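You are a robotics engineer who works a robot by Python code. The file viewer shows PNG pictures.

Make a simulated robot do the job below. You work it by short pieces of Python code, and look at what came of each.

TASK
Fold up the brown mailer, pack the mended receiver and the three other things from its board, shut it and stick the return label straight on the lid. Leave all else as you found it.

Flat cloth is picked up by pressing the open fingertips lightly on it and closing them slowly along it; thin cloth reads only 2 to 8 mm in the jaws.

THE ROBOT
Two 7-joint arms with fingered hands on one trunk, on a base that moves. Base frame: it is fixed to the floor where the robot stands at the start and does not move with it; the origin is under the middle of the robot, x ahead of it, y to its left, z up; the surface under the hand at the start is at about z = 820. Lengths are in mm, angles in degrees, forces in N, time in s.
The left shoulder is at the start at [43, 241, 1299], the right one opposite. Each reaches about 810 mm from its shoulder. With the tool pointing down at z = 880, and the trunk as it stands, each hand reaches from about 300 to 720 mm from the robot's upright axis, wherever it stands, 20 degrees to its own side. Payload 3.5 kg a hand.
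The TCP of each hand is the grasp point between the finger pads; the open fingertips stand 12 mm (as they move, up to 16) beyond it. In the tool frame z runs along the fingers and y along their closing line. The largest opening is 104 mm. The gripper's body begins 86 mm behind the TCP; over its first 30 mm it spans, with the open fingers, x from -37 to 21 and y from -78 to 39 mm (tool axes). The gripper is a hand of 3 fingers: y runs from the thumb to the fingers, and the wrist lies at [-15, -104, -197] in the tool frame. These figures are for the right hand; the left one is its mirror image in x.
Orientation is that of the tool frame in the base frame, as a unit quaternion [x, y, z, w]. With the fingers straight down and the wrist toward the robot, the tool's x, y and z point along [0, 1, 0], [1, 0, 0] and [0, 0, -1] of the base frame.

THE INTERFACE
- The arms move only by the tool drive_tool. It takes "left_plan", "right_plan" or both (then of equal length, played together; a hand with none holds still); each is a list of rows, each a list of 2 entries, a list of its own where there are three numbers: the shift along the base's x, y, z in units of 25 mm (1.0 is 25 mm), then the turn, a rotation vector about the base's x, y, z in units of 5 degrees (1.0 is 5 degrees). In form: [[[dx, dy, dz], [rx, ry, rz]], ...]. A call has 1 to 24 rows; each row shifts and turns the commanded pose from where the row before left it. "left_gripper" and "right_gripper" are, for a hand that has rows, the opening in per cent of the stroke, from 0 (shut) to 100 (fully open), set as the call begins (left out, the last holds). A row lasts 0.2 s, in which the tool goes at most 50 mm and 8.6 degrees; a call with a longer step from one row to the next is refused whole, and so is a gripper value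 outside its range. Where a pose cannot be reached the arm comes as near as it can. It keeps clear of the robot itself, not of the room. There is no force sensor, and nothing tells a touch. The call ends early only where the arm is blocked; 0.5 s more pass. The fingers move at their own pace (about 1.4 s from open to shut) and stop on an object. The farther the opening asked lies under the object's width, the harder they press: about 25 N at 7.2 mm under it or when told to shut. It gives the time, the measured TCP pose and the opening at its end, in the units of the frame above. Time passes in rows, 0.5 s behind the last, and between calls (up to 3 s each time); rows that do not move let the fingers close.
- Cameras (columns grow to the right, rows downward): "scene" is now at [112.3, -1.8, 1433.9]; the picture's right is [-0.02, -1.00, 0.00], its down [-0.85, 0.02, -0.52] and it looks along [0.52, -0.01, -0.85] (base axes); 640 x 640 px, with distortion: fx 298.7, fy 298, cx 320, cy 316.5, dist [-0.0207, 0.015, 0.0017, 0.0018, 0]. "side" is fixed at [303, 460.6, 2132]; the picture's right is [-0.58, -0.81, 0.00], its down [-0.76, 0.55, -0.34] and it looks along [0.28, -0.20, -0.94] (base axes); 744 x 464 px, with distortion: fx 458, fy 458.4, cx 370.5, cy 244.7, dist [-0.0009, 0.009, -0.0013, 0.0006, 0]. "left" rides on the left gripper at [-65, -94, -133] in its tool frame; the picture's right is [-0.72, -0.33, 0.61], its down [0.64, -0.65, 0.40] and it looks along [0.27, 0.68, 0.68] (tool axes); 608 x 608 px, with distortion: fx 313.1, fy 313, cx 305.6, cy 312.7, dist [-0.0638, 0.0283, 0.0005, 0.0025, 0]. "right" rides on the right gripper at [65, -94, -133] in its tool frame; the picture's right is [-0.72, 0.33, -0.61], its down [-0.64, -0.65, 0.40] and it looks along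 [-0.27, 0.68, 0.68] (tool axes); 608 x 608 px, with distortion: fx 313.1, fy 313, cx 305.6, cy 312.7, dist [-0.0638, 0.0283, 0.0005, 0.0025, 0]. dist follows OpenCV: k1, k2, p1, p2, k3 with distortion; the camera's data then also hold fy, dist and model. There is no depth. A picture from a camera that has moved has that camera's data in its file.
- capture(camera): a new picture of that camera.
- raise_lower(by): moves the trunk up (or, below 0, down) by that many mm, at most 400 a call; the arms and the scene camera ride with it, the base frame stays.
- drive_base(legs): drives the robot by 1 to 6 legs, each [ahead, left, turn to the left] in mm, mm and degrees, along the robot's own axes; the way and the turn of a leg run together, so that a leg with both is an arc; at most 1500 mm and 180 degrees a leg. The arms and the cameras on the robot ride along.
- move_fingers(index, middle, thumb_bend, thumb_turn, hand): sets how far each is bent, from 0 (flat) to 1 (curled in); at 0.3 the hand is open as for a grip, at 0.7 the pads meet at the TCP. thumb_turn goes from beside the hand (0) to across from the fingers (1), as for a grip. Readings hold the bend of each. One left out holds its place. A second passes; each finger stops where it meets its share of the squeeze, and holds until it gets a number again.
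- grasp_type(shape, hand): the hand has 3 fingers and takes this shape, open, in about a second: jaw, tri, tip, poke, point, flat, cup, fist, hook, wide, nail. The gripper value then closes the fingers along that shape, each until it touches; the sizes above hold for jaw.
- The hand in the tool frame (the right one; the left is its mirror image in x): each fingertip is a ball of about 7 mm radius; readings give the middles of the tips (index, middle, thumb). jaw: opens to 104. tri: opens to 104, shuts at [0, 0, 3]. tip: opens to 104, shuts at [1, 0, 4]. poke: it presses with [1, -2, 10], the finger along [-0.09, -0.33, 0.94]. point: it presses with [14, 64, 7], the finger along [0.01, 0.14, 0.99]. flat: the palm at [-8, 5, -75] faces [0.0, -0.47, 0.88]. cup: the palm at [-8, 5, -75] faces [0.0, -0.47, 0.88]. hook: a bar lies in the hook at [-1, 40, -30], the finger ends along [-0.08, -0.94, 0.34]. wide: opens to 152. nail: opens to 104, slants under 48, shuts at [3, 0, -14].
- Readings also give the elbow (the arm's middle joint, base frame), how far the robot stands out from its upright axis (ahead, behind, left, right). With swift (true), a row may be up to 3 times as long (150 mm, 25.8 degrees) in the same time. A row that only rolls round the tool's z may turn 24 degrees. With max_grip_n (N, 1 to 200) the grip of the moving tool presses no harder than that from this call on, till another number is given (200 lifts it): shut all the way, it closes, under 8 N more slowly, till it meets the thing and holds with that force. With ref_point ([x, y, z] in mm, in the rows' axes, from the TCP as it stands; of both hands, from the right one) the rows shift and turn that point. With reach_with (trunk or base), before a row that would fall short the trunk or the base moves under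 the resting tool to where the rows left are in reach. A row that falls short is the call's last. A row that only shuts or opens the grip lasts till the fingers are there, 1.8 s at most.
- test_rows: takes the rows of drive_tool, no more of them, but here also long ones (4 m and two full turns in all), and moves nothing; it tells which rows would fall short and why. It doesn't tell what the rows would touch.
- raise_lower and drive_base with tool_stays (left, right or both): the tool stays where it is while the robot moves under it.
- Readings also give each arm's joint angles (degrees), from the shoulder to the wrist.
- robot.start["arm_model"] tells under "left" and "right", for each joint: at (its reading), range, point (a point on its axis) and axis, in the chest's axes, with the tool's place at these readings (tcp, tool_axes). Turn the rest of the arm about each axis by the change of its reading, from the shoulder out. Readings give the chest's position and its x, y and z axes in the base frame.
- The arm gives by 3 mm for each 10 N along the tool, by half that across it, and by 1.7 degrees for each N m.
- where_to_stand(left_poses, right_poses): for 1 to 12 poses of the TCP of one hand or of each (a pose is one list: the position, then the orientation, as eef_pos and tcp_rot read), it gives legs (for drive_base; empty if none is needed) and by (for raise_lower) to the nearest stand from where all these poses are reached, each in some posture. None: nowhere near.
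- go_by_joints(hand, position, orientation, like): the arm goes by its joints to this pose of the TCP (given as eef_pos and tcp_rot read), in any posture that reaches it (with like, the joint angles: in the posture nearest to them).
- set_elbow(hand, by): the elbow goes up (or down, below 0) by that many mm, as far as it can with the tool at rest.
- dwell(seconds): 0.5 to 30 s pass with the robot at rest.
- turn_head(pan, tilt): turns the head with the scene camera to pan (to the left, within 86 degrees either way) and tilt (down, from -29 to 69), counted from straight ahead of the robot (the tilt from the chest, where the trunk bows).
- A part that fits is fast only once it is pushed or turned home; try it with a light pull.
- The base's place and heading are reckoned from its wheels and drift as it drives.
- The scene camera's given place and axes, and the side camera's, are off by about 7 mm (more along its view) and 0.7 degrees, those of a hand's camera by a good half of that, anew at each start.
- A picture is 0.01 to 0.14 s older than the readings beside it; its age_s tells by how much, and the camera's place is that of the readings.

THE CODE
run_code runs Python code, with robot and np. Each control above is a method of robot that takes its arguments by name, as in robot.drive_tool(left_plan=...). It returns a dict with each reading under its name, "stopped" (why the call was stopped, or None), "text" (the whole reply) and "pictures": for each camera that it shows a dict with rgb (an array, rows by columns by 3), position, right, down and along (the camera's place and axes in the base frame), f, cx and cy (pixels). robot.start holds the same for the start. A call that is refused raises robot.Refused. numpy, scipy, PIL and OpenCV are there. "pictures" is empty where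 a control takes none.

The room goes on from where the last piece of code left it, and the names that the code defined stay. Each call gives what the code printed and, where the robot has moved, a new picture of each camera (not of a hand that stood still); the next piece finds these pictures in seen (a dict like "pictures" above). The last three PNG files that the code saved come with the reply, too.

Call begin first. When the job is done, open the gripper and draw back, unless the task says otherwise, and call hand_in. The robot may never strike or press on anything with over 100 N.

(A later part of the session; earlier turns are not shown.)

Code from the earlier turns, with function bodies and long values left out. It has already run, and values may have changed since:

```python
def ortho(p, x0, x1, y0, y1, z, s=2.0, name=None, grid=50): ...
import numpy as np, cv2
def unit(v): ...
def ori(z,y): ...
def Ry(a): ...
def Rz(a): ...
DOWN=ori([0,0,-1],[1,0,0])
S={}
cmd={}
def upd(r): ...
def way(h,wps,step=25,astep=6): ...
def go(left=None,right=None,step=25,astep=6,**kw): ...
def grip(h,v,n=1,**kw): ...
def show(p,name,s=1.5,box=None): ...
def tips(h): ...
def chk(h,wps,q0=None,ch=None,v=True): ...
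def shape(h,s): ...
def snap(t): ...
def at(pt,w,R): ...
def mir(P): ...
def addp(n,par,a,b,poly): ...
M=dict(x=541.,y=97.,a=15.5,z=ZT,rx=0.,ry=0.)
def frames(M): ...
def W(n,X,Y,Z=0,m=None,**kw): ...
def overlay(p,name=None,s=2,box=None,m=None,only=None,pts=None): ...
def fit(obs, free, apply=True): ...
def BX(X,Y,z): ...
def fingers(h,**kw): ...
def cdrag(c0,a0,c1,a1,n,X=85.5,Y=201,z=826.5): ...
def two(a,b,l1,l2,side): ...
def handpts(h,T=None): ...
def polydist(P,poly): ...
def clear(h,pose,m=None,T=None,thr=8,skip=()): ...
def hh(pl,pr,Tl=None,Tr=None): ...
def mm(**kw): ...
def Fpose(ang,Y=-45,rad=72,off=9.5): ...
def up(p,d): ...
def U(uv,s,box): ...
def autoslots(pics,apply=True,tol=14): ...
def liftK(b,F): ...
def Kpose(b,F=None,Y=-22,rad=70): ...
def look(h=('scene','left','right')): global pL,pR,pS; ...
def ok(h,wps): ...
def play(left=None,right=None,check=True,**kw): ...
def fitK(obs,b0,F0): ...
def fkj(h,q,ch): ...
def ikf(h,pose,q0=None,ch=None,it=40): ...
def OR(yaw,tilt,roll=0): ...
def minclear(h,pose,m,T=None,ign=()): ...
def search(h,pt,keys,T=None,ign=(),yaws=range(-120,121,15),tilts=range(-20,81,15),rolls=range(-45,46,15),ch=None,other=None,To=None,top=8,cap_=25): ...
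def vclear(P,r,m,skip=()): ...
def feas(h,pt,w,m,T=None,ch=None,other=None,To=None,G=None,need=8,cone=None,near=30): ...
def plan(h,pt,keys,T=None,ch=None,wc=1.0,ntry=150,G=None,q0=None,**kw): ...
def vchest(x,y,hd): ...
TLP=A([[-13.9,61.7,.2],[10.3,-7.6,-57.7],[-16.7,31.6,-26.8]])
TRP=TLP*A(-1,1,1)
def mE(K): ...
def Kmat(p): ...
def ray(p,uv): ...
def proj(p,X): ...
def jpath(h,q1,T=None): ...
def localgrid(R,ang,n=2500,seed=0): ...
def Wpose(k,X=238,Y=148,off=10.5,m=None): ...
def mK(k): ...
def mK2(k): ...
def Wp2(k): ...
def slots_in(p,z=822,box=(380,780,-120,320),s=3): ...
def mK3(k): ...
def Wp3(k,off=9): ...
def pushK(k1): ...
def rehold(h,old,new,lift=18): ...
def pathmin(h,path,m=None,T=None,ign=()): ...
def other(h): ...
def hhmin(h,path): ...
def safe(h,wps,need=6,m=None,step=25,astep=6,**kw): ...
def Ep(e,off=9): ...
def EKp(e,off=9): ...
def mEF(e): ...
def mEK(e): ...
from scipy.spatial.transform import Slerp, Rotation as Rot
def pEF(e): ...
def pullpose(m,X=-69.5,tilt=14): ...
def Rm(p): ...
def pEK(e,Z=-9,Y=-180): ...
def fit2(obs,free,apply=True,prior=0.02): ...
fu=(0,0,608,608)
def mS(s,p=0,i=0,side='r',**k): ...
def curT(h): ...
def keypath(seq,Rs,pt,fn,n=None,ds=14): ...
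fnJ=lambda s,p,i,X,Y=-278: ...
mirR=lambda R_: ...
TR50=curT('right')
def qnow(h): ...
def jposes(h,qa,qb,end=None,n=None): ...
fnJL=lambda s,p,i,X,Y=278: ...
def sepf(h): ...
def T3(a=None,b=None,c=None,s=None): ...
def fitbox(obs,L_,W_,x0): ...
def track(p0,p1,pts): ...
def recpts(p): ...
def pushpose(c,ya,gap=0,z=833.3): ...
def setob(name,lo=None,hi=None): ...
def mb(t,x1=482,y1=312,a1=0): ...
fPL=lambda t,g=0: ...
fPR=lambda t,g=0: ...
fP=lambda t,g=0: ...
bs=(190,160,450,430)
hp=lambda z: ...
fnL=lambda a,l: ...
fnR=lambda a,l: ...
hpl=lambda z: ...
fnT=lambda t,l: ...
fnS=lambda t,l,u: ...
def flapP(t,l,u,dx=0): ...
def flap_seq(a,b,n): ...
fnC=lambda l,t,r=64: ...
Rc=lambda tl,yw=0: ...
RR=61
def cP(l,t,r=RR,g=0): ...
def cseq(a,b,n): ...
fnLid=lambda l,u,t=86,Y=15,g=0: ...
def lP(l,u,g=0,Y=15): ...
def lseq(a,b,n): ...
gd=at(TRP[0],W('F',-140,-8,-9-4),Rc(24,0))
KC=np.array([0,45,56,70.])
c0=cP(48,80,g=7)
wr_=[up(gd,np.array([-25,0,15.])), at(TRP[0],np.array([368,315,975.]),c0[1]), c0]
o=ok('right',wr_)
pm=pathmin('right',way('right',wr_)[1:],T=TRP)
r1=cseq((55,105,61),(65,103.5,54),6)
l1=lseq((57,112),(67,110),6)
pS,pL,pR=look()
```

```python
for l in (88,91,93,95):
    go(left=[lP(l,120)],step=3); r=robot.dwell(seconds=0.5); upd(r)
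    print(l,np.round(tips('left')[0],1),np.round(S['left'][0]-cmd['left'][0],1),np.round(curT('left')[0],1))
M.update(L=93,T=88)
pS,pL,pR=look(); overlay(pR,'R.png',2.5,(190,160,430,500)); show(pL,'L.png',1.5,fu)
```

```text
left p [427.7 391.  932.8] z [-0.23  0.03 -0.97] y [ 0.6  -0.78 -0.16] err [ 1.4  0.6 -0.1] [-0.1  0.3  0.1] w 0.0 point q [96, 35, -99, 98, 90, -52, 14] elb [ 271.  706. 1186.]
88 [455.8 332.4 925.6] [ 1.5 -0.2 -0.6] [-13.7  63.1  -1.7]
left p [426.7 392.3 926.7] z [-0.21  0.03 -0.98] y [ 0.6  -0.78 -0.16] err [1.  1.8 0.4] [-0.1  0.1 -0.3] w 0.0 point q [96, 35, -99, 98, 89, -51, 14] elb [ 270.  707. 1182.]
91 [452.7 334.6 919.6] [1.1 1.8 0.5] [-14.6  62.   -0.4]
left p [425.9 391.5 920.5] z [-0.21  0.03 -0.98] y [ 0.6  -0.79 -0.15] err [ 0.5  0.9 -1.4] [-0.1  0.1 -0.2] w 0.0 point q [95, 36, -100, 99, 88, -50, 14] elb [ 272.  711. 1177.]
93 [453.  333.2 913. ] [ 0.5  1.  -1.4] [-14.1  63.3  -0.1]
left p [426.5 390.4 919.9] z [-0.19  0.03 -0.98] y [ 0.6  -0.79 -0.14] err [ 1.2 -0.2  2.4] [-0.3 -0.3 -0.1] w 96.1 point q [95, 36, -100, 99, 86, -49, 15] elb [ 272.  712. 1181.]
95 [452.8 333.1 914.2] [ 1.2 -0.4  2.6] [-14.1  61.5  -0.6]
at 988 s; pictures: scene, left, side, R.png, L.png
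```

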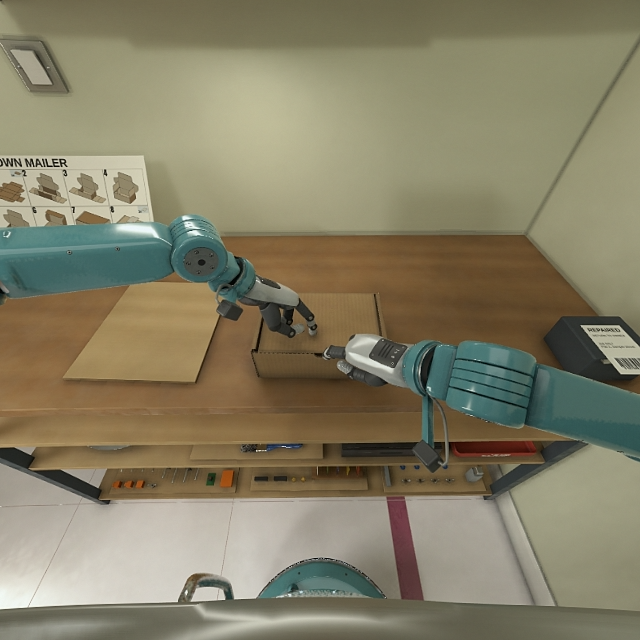

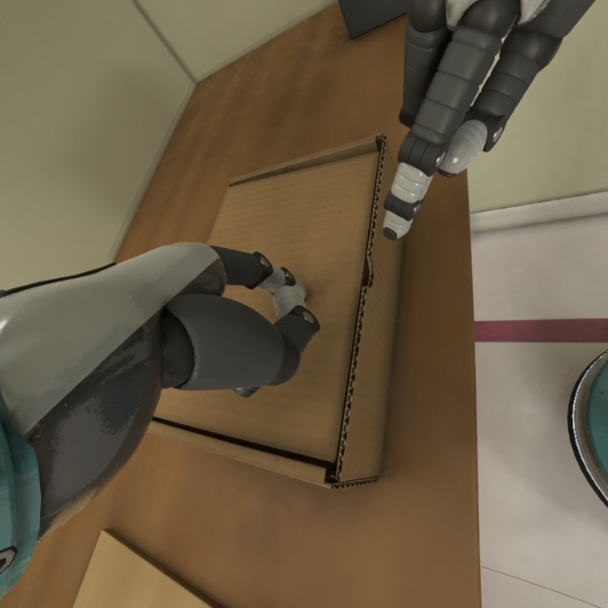

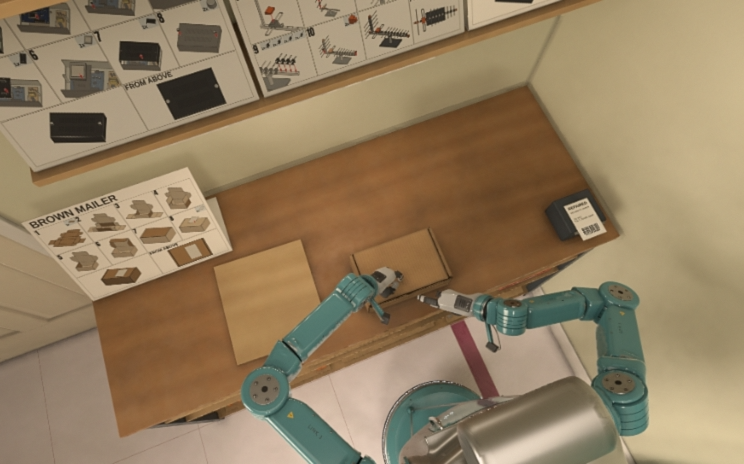

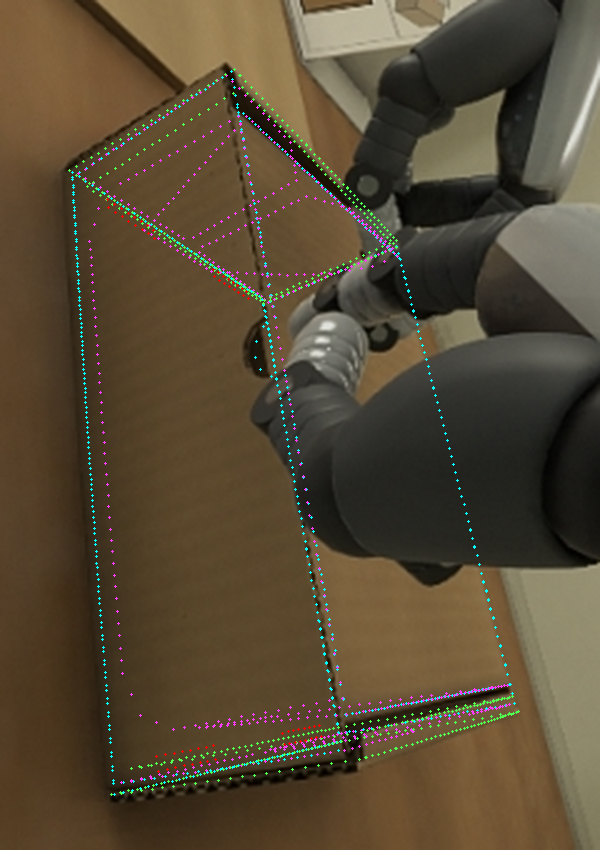

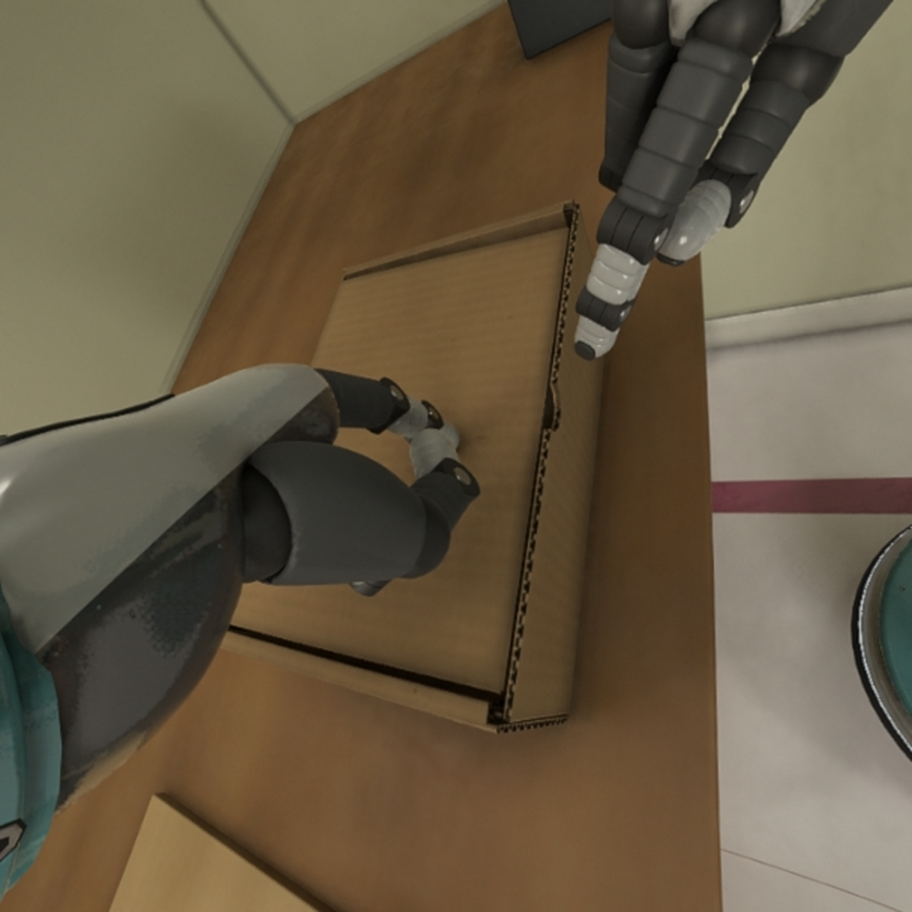

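```python
r=robot.dwell(seconds=8); upd(r)
go(left=[lP(91,120),lP(86,120),lP(78,120)],step=2.5)
go(left=[up(cmd['left'],np.array([0,30,35.]))],step=12)
r=robot.dwell(seconds=3); upd(r)
M.update(L=90,T=88)
pS,pL,pR=look(); overlay(pR,'R.png',2.5,(190,160,430,500)); show(pL,'L.png',1.5,fu); overlay(pS,'S1.png',3,bs)
```

```text
left p [433.  391.4 954.2] z [-0.25  0.04 -0.97] y [ 0.6  -0.78 -0.19] err [ 2.1  1.4 -0.4] [-0.  -0.1 -0.4] w 0.0 point q [98, 34, -96, 96, 94, -56, 12] elb [ 272.  702. 1194.]
left p [432.1 420.1 988.9] z [-0.25  0.04 -0.97] y [ 0.6  -0.78 -0.19] err [ 1.3  0.1 -0.7] [-0.  -0.1 -0.4] w 0.0 point q [102, 39, -95, 98, 98, -59, 9] elb [ 259.  723. 1212.]
at 1004 s; pictures: scene, left, side, R.png, L.png, S1.png
```

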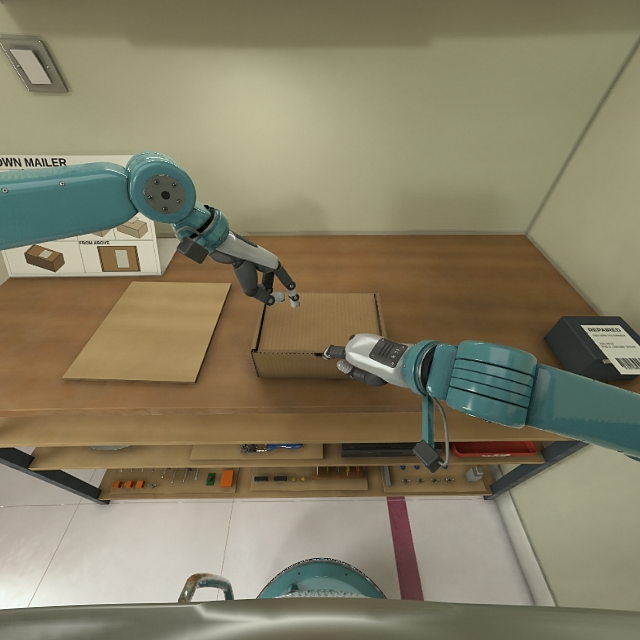

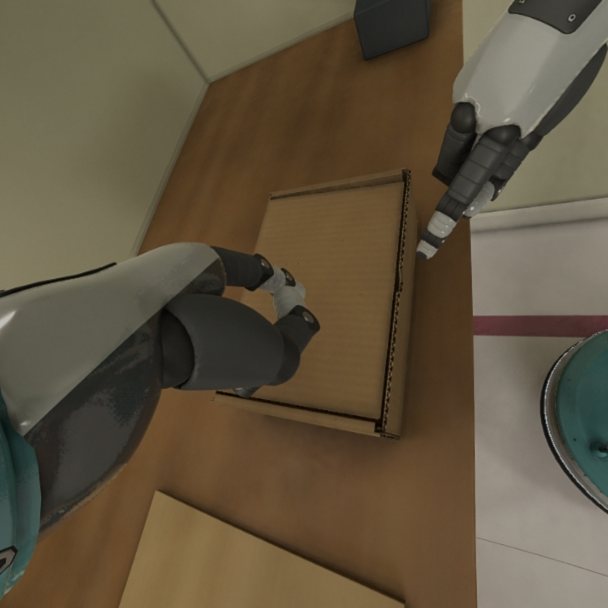

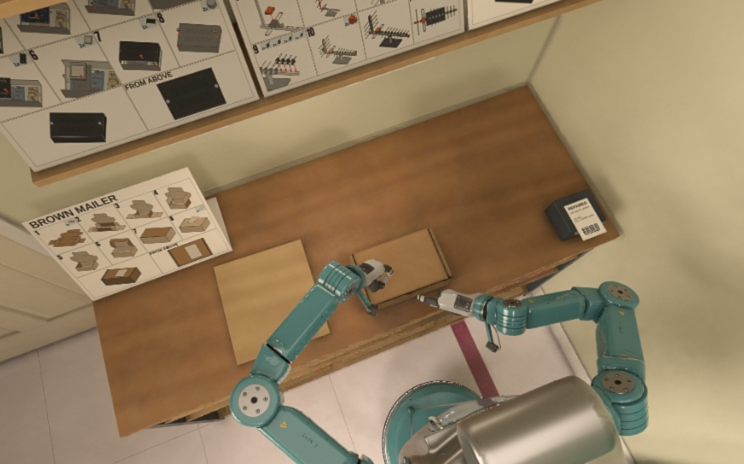

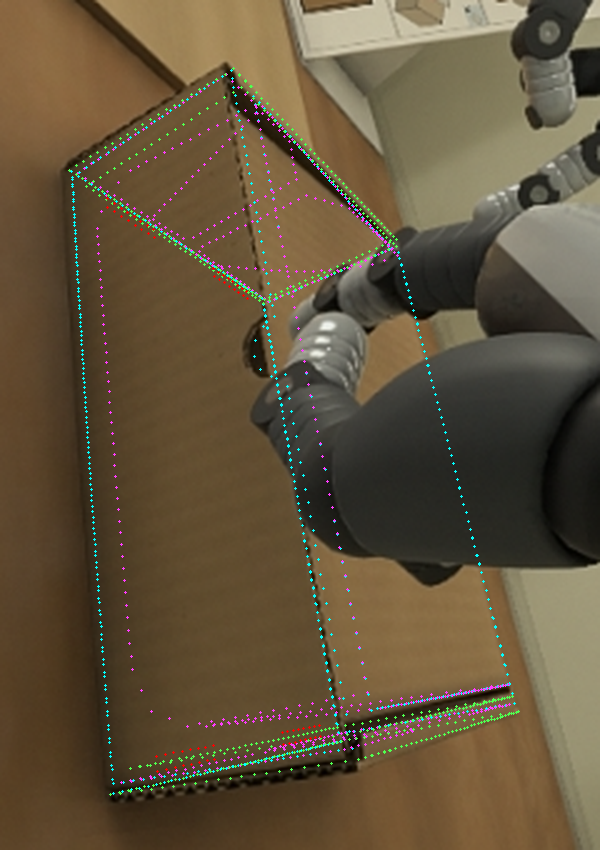

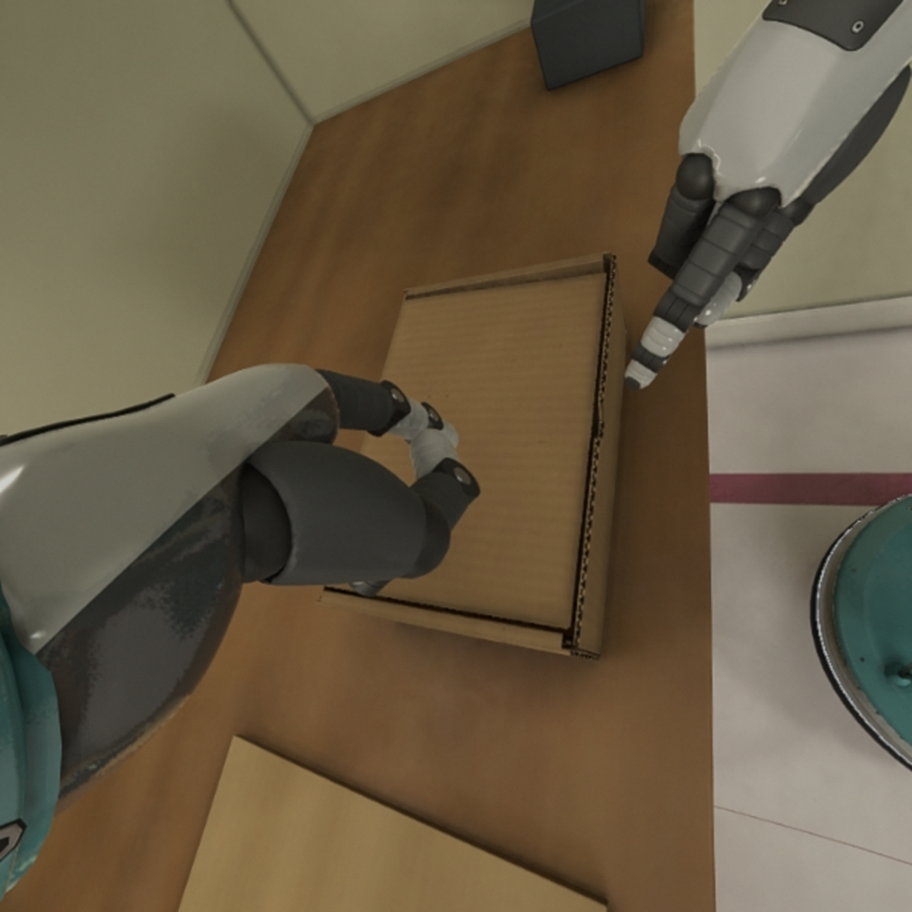

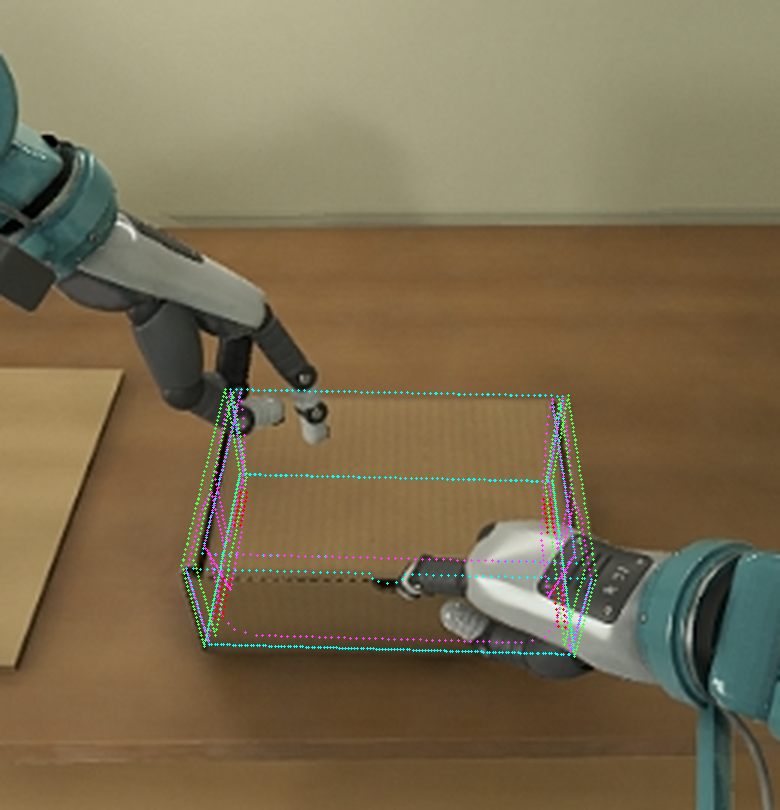

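```python
M.update(L=93.5,T=88)
camL=np.array([-65,-94,-133.]); cr=unit(np.array([-0.72,-0.33,0.61])); cd=unit(np.array([0.64,-0.65,0.40])); ca=unit(np.array([0.27,0.68,0.68]))
tgt=np.array([790,850,880.])
best=[]
q0=qnow('left')
Gc=localgrid(DOWN,50,1500)
Rs_=Gc if isinstance(Gc,Rot) else None
print(type(Gc), getattr(Gc,'shape',None))
```

```text
<class 'scipy.spatial.transform._rotation.Rotation'> None
at 1004 s; pictures: scene, side
```

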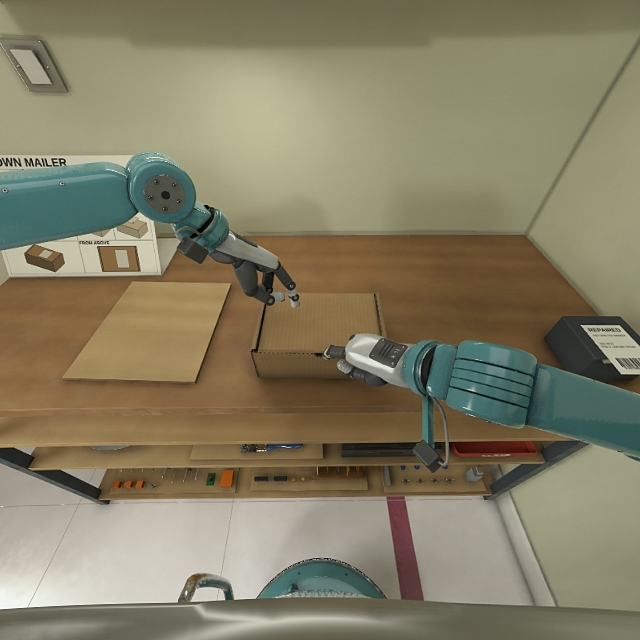

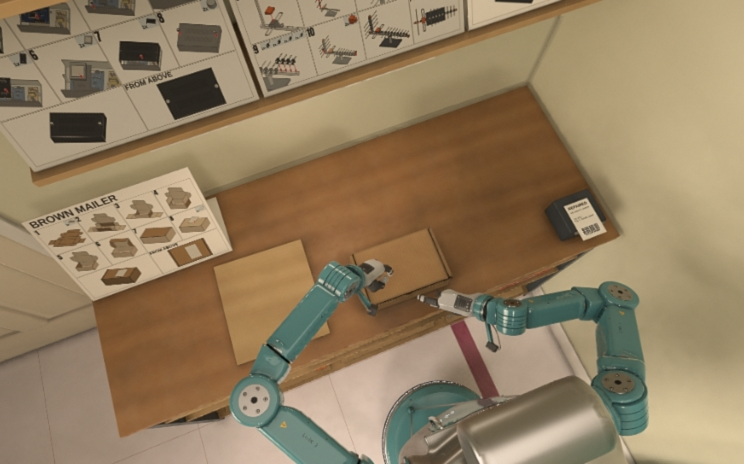

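```python
Rv=Ry(-30)*Rz(10)*DOWN
R0=cmd['left'][1]; sl=Slerp([0,1],Rot.concatenate([R0,Rv]))
wl=[(np.array([470,600,1010.]),sl(0.3)),(np.array([530,780,980.]),sl(0.7)),(np.array([555,900,950.]),Rv)]
o=ok('left',wl); pm=pathmin('left',way('left',wl),T=TLP); print(o,pm); chk('left',wl)
if o is True and pm[0]>20:
    go(left=wl,step=30)
    pS,pL,pR=look(); show(pL,'L.png',1.5,fu)
    print(proj(pL,tgt))
```

```text
True (40, '')
left [ 470.  600. 1010.] ep 0 er 0 [102, 67, -94, 103, 93, -52, 4] elb [ 155.  823. 1206.] wr [ 397.  682. 1205.]
left [530. 780. 980.] ep 0 er 0 [94, 77, -97, 88, 90, -25, 2] elb [ 102.  846. 1186.] wr [ 377.  825. 1137.]
left [555. 900. 950.] ep 0 er 0 [77, 76, -89, 70, 77, -4, 20] elb [ 106.  843. 1160.] wr [ 365.  897. 1068.]
left p [556.5 900.5 948.5] z [ 0.5  -0.   -0.87] y [0.85 0.17 0.49] err [ 1.5  0.5 -1.5] [-0.1 -0.  -0.2] w 0.0 point q [80, 75, -94, 69, 84, -2, 14] elb [ 109.  842. 1162.]
[[400.42664263 274.60282039]]
at 1009 s; pictures: scene, left, side, L.png
```

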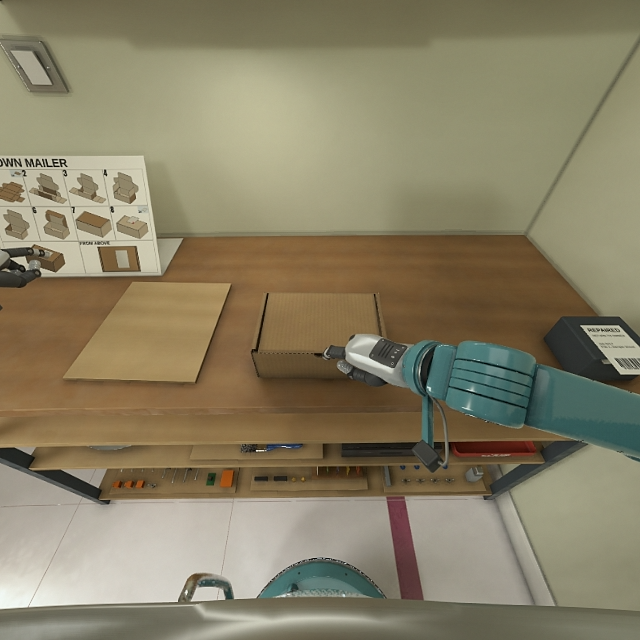

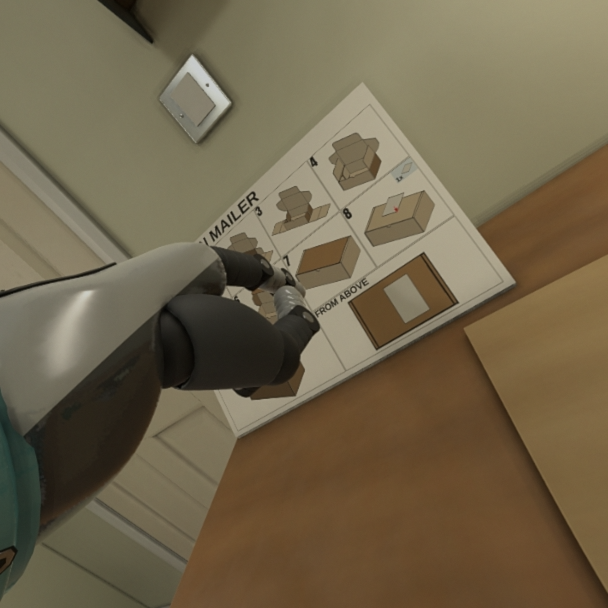

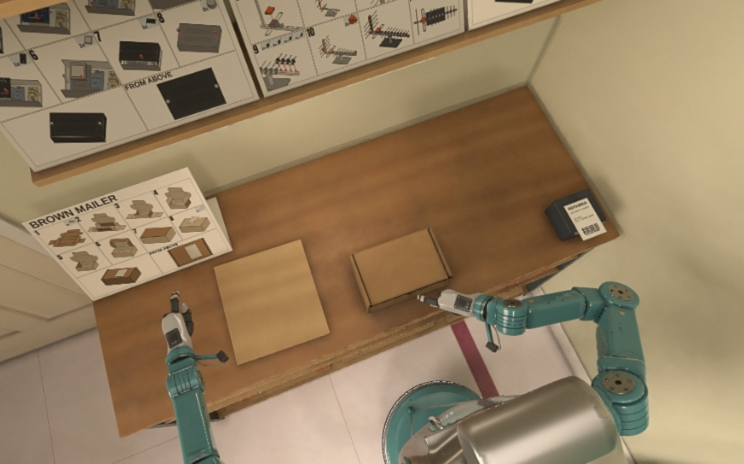

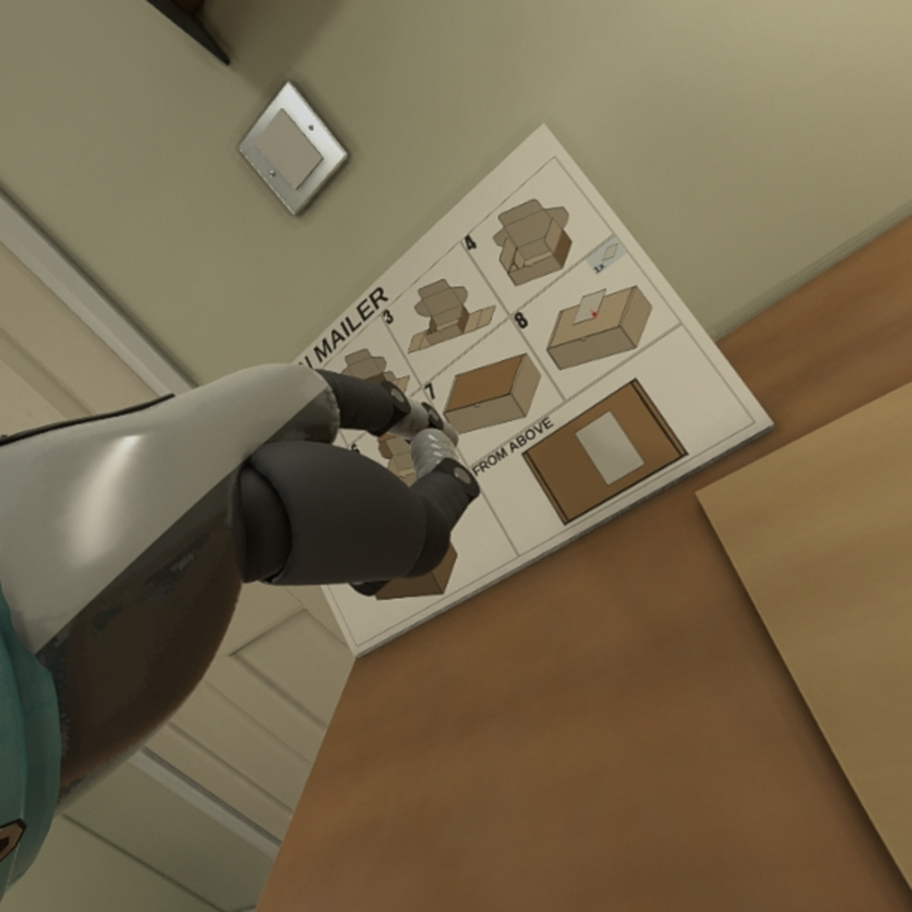

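```python
import cv2
from PIL import Image
src=np.float32([[523,454],[636,379],[688,455],[565,524]])/1.5
dst=np.float32([[100,100],[100+246*3,100],[100+246*3,100+163*3],[100,100+163*3]])
Hh=cv2.getPerspectiveTransform(src,dst)
im=cv2.warpPerspective(np.asarray(pL['rgb']),Hh,(950,700),flags=cv2.INTER_CUBIC)
Image.fromarray(im).save('C1.png')
lab=np.float32([[576,433],[609,410],[644,464],[610,486]])/1.5
print((cv2.perspectiveTransform(lab[None],Hh)[0]-np.array([100+123*3,100+81.5*3]))/3)
show(pL,'C2.png',8,(335,150,455,260))
```

```text
[[-14.35151164 -58.35572815]
 [ 56.96864827 -60.85727946]
 [ 56.15736898  57.17917887]
 [-13.74997965  61.03910319]]
at 1009 s; pictures: C1.png, C2.png
```

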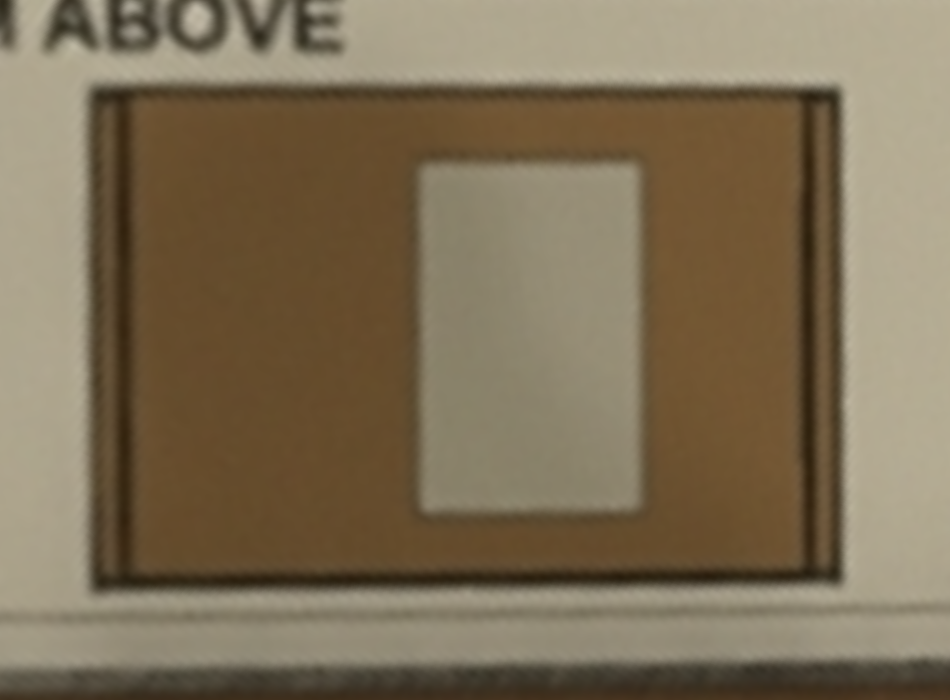

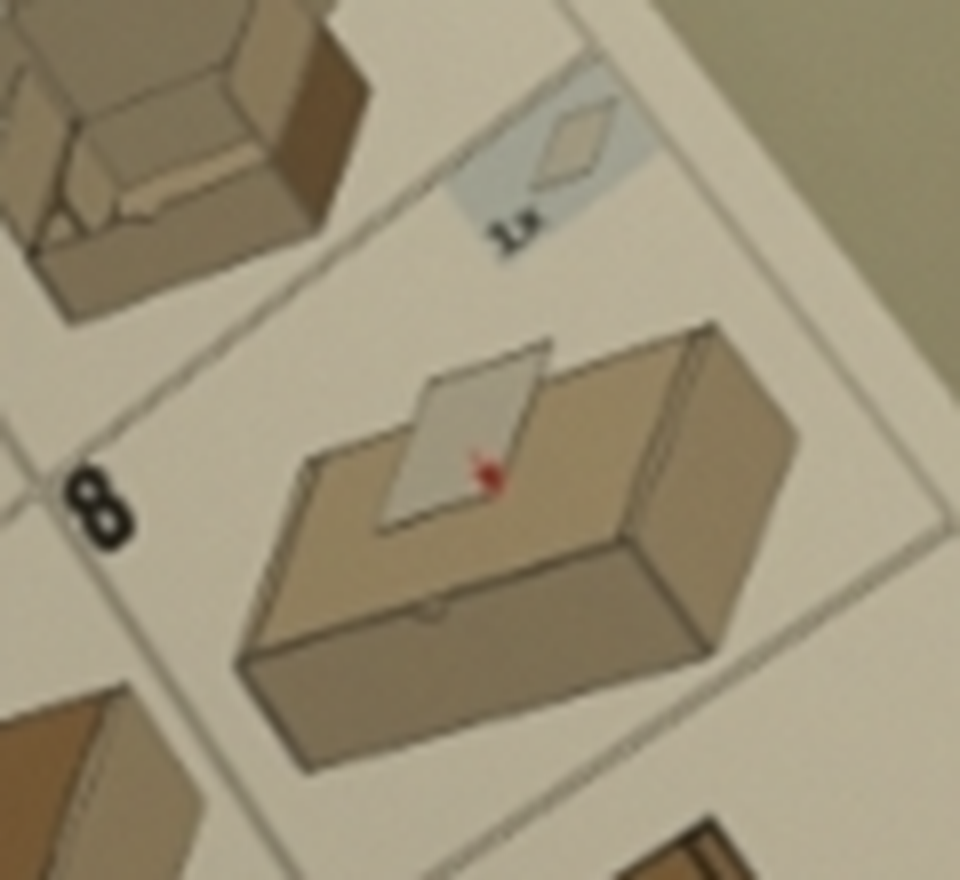

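```python
wl=[(np.array([530,780,980.]),sl(0.7)),(np.array([440,580,1010.]),sl(0.15))]
print(ok('left',wl)); go(left=wl,step=30)
Rv=Ry(-15)*Rz(15)*DOWN
w0=[up(cmd['right'],np.array([5,-40,60.])),(np.array([400,0,1010.]),Ry(-10)*Rz(40)*DOWN),(np.array([400,-170,1000.]),Rv)]
o=ok('right',w0); pm=pathmin('right',way('right',w0),T=TRP); print(o,pm); chk('right',w0)
lc=np.array([422,-236,899.])
cpos=w0[-1][0]+Rv.apply([65,-94,-133]); d=Rv.inv().apply(unit(lc-cpos))
crr=unit(np.array([-0.72,0.33,-0.61])); cdr=unit(np.array([-0.64,-0.65,0.40])); car=unit(np.array([-0.27,0.68,0.68]))
print(cpos, 305+313*d@crr/(d@car), 312+313*d@cdr/(d@car))
```

```text
True
left p [ 438.7  580.3 1009.3] z [-0.14 -0.01 -0.99] y [ 0.74 -0.67 -0.1 ] err [-1.3  0.3 -0.7] [ 0.5 -0.1 -0.1] w 0.0 point q [99, 64, -88, 103, 99, -62, -3] elb [ 164.  817. 1197.]
True (40, '')
right [361. 211. 985.] ep 2 er 0 [57, 51, -57, 142, 38, -70, 24] elb [ 176. -140. 1071.] wr [ 244.  119. 1151.]
right [ 400.    0. 1010.] ep 0 er 0 [58, 85, -49, 123, 85, -48, -5] elb [  56. -221. 1180.] wr [ 297.  -79. 1192.]
right [ 400. -170. 1000.] ep 0 er 0 [59, 103, -64, 109, 100, -25, -13] elb [ -17. -222. 1230.] wr [ 255. -212. 1165.]
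[ 261.62387302 -131.54381153 1100.61396052] 268.49574156742034 478.0464927840395
at 1012 s; pictures: scene, left, side
```

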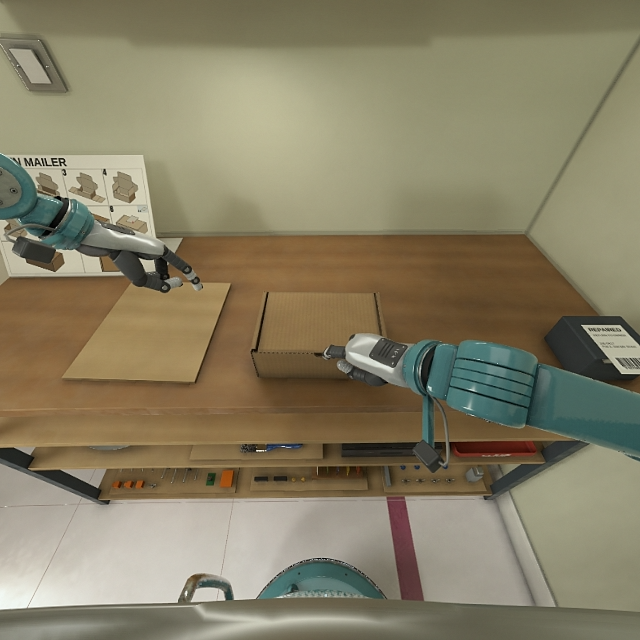

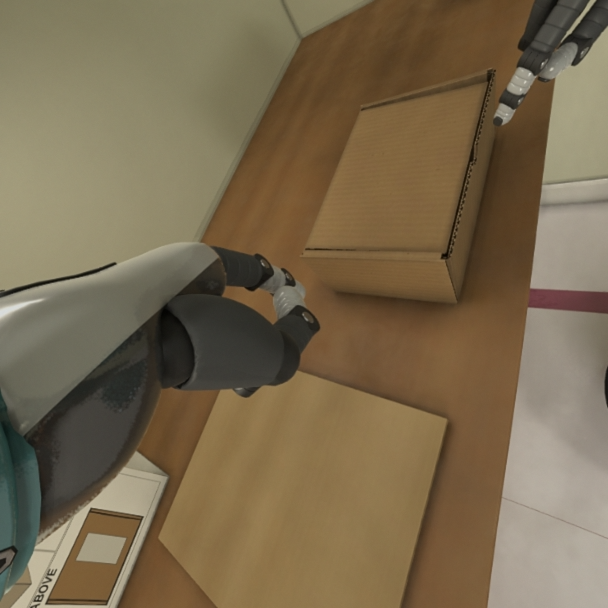

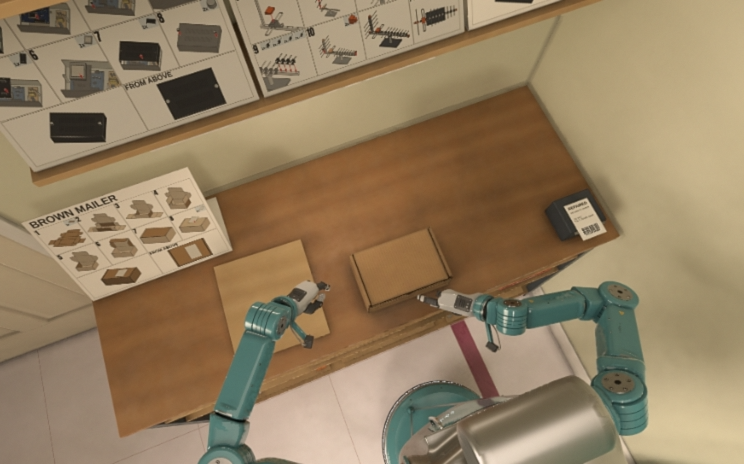

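```python
w0[0]=(np.array([372,190,990.]),Rc(14,2))
print(ok('right',w0))
go(right=w0,step=25)
shape('right','jaw')
grip('right',0,n=2,max_grip_n=25)
r=robot.dwell(seconds=1); upd(r)
print(curT('right'),S['right'][0])
pS,pL,pR=look(); pRa=pR
show(pR,'R.png',1.5,fu)
ortho(pR,340,520,-310,-160,899,5,'O1.png',20)
```

```text
True
right p [ 400.1 -171.7 1000.9] z [ 0.26  0.   -0.97] y [0.93 0.25 0.25] err [ 0.1 -1.7  0.9] [ 0.3  0.1 -0.2] w 95.8 point q [49, 104, -56, 109, 103, -22, -14] elb [ -15. -221. 1242.]
jaw [[7.0, 59.2, 2.9], [-11.1, 49.8, 4.1], [2.1, -53.5, 3.6]] [0.3, 0.37, 0.33, 0.97] 93.5
right p [ 400.  -171.9 1000.9] z [ 0.26 -0.   -0.97] y [0.93 0.26 0.25] err [ 0.  -1.9  0.9] [-0.1  0.1 -0.1] w 0.1 jaw q [49, 104, -56, 109, 103, -22, -14] elb [ -15. -221. 1242.]
[[ 6.1  3.2  3.6]
 [-9.6  0.9  2.9]
 [-0.7 -1.8  0.5]] [ 400.01859428 -171.93930392 1000.9       ]
at 1022 s; pictures: scene, right, side, R.png, O1.png
```

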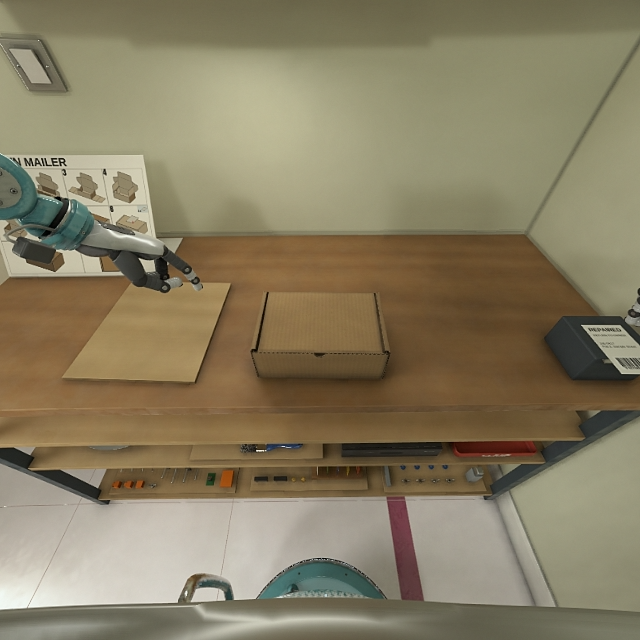

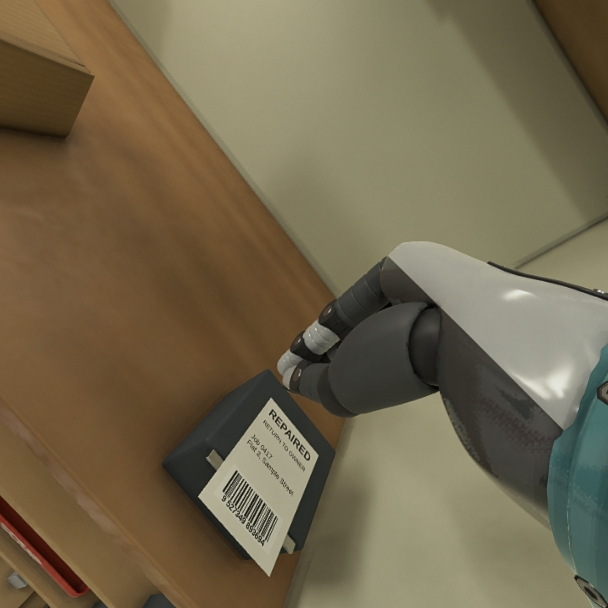

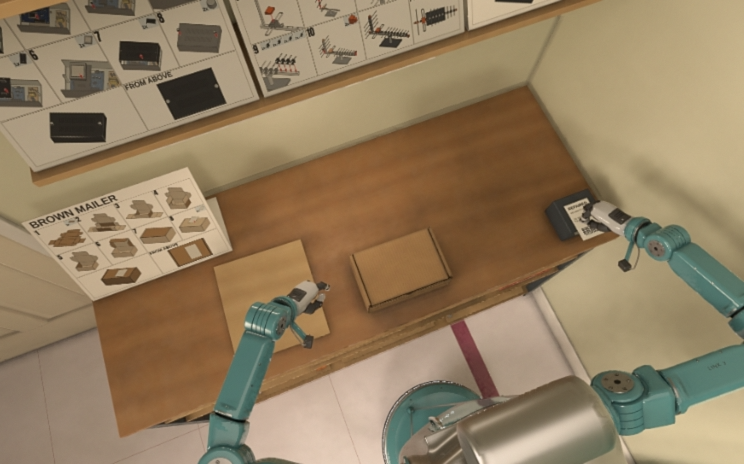

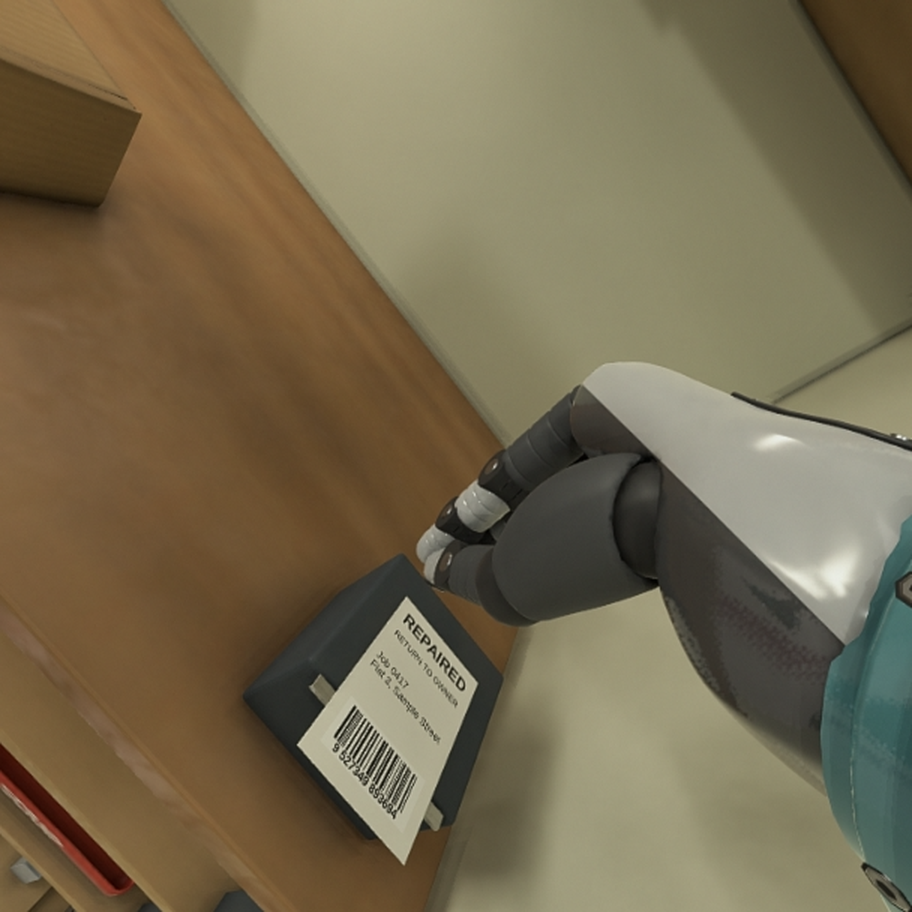

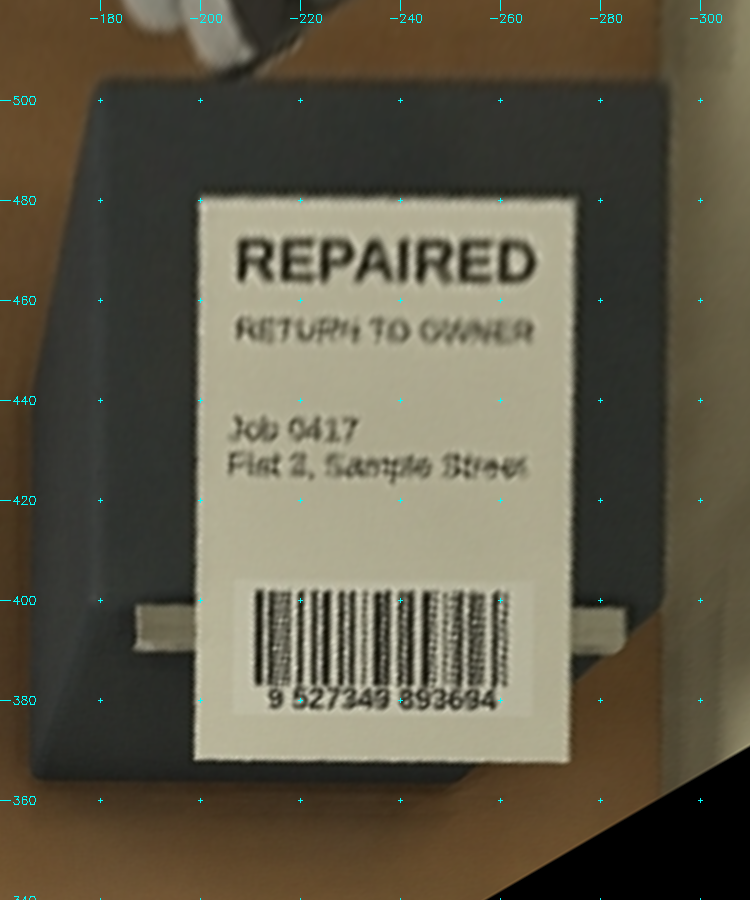

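```python
setob('disp',(389,-295,820),(508,-176,898)); setob('label',(367,-276,898),(482,-198,900))
for k in ('remote','batt','vcard'): setob(k)
beta=10
Rg=Rz(-0.5)*ori([np.cos(np.radians(beta)),0,-np.sin(np.radians(beta))],[np.sin(np.radians(beta)),0,np.cos(np.radians(beta))])
pg=(np.array([374.5,-236.5,899.5]),Rg)
pre=(pg[0]-Rg.apply([0,0,55.]),Rg)
R0=cmd['right'][1]; sl=Slerp([0,1],Rot.concatenate([R0,Rg]))
w0=[(np.array([340,-190,990.]),sl(0.3)),(np.array([315,-220,945.]),sl(0.7)),pre]
print(ok('right',w0+[pg]),pathmin('right',way('right',w0),T=TR50)); chk('right',w0+[pg]);
Rpl=Rz(M['a'])*Ry(15)*Rz(0.5)*Rg
ppl=(BX(-46,-20,937),Rpl)
print(Rpl.as_matrix().round(2)); print(ok('right',w0+[pg,up(pg,np.array([-20,0,70.])),up(ppl,40),ppl])); chk('right',w0+[pg,up(ppl,40),ppl]);
```

```text
right hand would fall short: row 3, 4 (row 3: joint 2, 5 at its end (1 is at the shoulder); short by 37.0 mm and 20.0 degrees; another posture of the arm reaches the last pose; with reach_with the robot looks for a place from which the rows are in reach)
False (40, '')
right [ 340. -190.  990.] ep 0 er 0 [113, 123, -117, 117, 122, -14, -54] elb [-126. -189. 1146.] wr [ 147. -230. 1095.]
right [ 315. -220.  945.] ep 4 er 2 [145, 145, -138, 100, 162, -34, -114] elb [-138. -110. 1008.] wr [  97. -255.  958.]
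right [ 320. -236.  909.] ep 28 er 12 [168, 145, -142, 65, 162, -66, -121] elb [ -51. -109.  965.] wr [ 115. -314.  871.]
right [ 374. -236.  900.] ep 28 er 12 [168, 145, -145, 73, 162, -53, -121] elb [ -51. -108.  964.] wr [ 147. -292.  889.]
[[ 0.04  0.42  0.91]
 [ 1.   -0.02 -0.03]
 [-0.    0.91 -0.42]]
right hand would fall short: row 3, 4, 5, 6, 7 (row 3: joint 2, 5 at its end (1 is at the shoulder); short by 37.0 mm and 20.0 degrees; another posture of the arm reaches the last pose; with reach_with the robot looks for a place from which the rows are in reach)
False
right [ 340. -190.  990.] ep 0 er 0 [113, 123, -117, 117, 122, -14, -54] elb [-126. -189. 1146.] wr [ 147. -230. 1095.]
right [ 315. -220.  945.] ep 4 er 2 [145, 145, -138, 100, 162, -34, -114] elb [-138. -110. 1008.] wr [  97. -255.  958.]
right [ 320. -236.  909.] ep 28 er 12 [168, 145, -142, 65, 162, -66, -121] elb [ -51. -109.  965.] wr [ 115. -314.  871.]
right [ 374. -236.  900.] ep 28 er 12 [168, 145, -145, 73, 162, -53, -121] elb [ -51. -108.  964.] wr [ 147. -292.  889.]
right [444. 299. 977.] ep 0 er 0 [62, 17, -102, 110, 129, 103, -86] elb [ 245.   18. 1017.] wr [221. 292. 966.]
right [444. 299. 937.] ep 0 er 0 [59, 16, -104, 103, 127, 102, -80] elb [ 235.   23. 1003.] wr [221. 292. 926.]
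at 1022 s; pictures: scene, side
```

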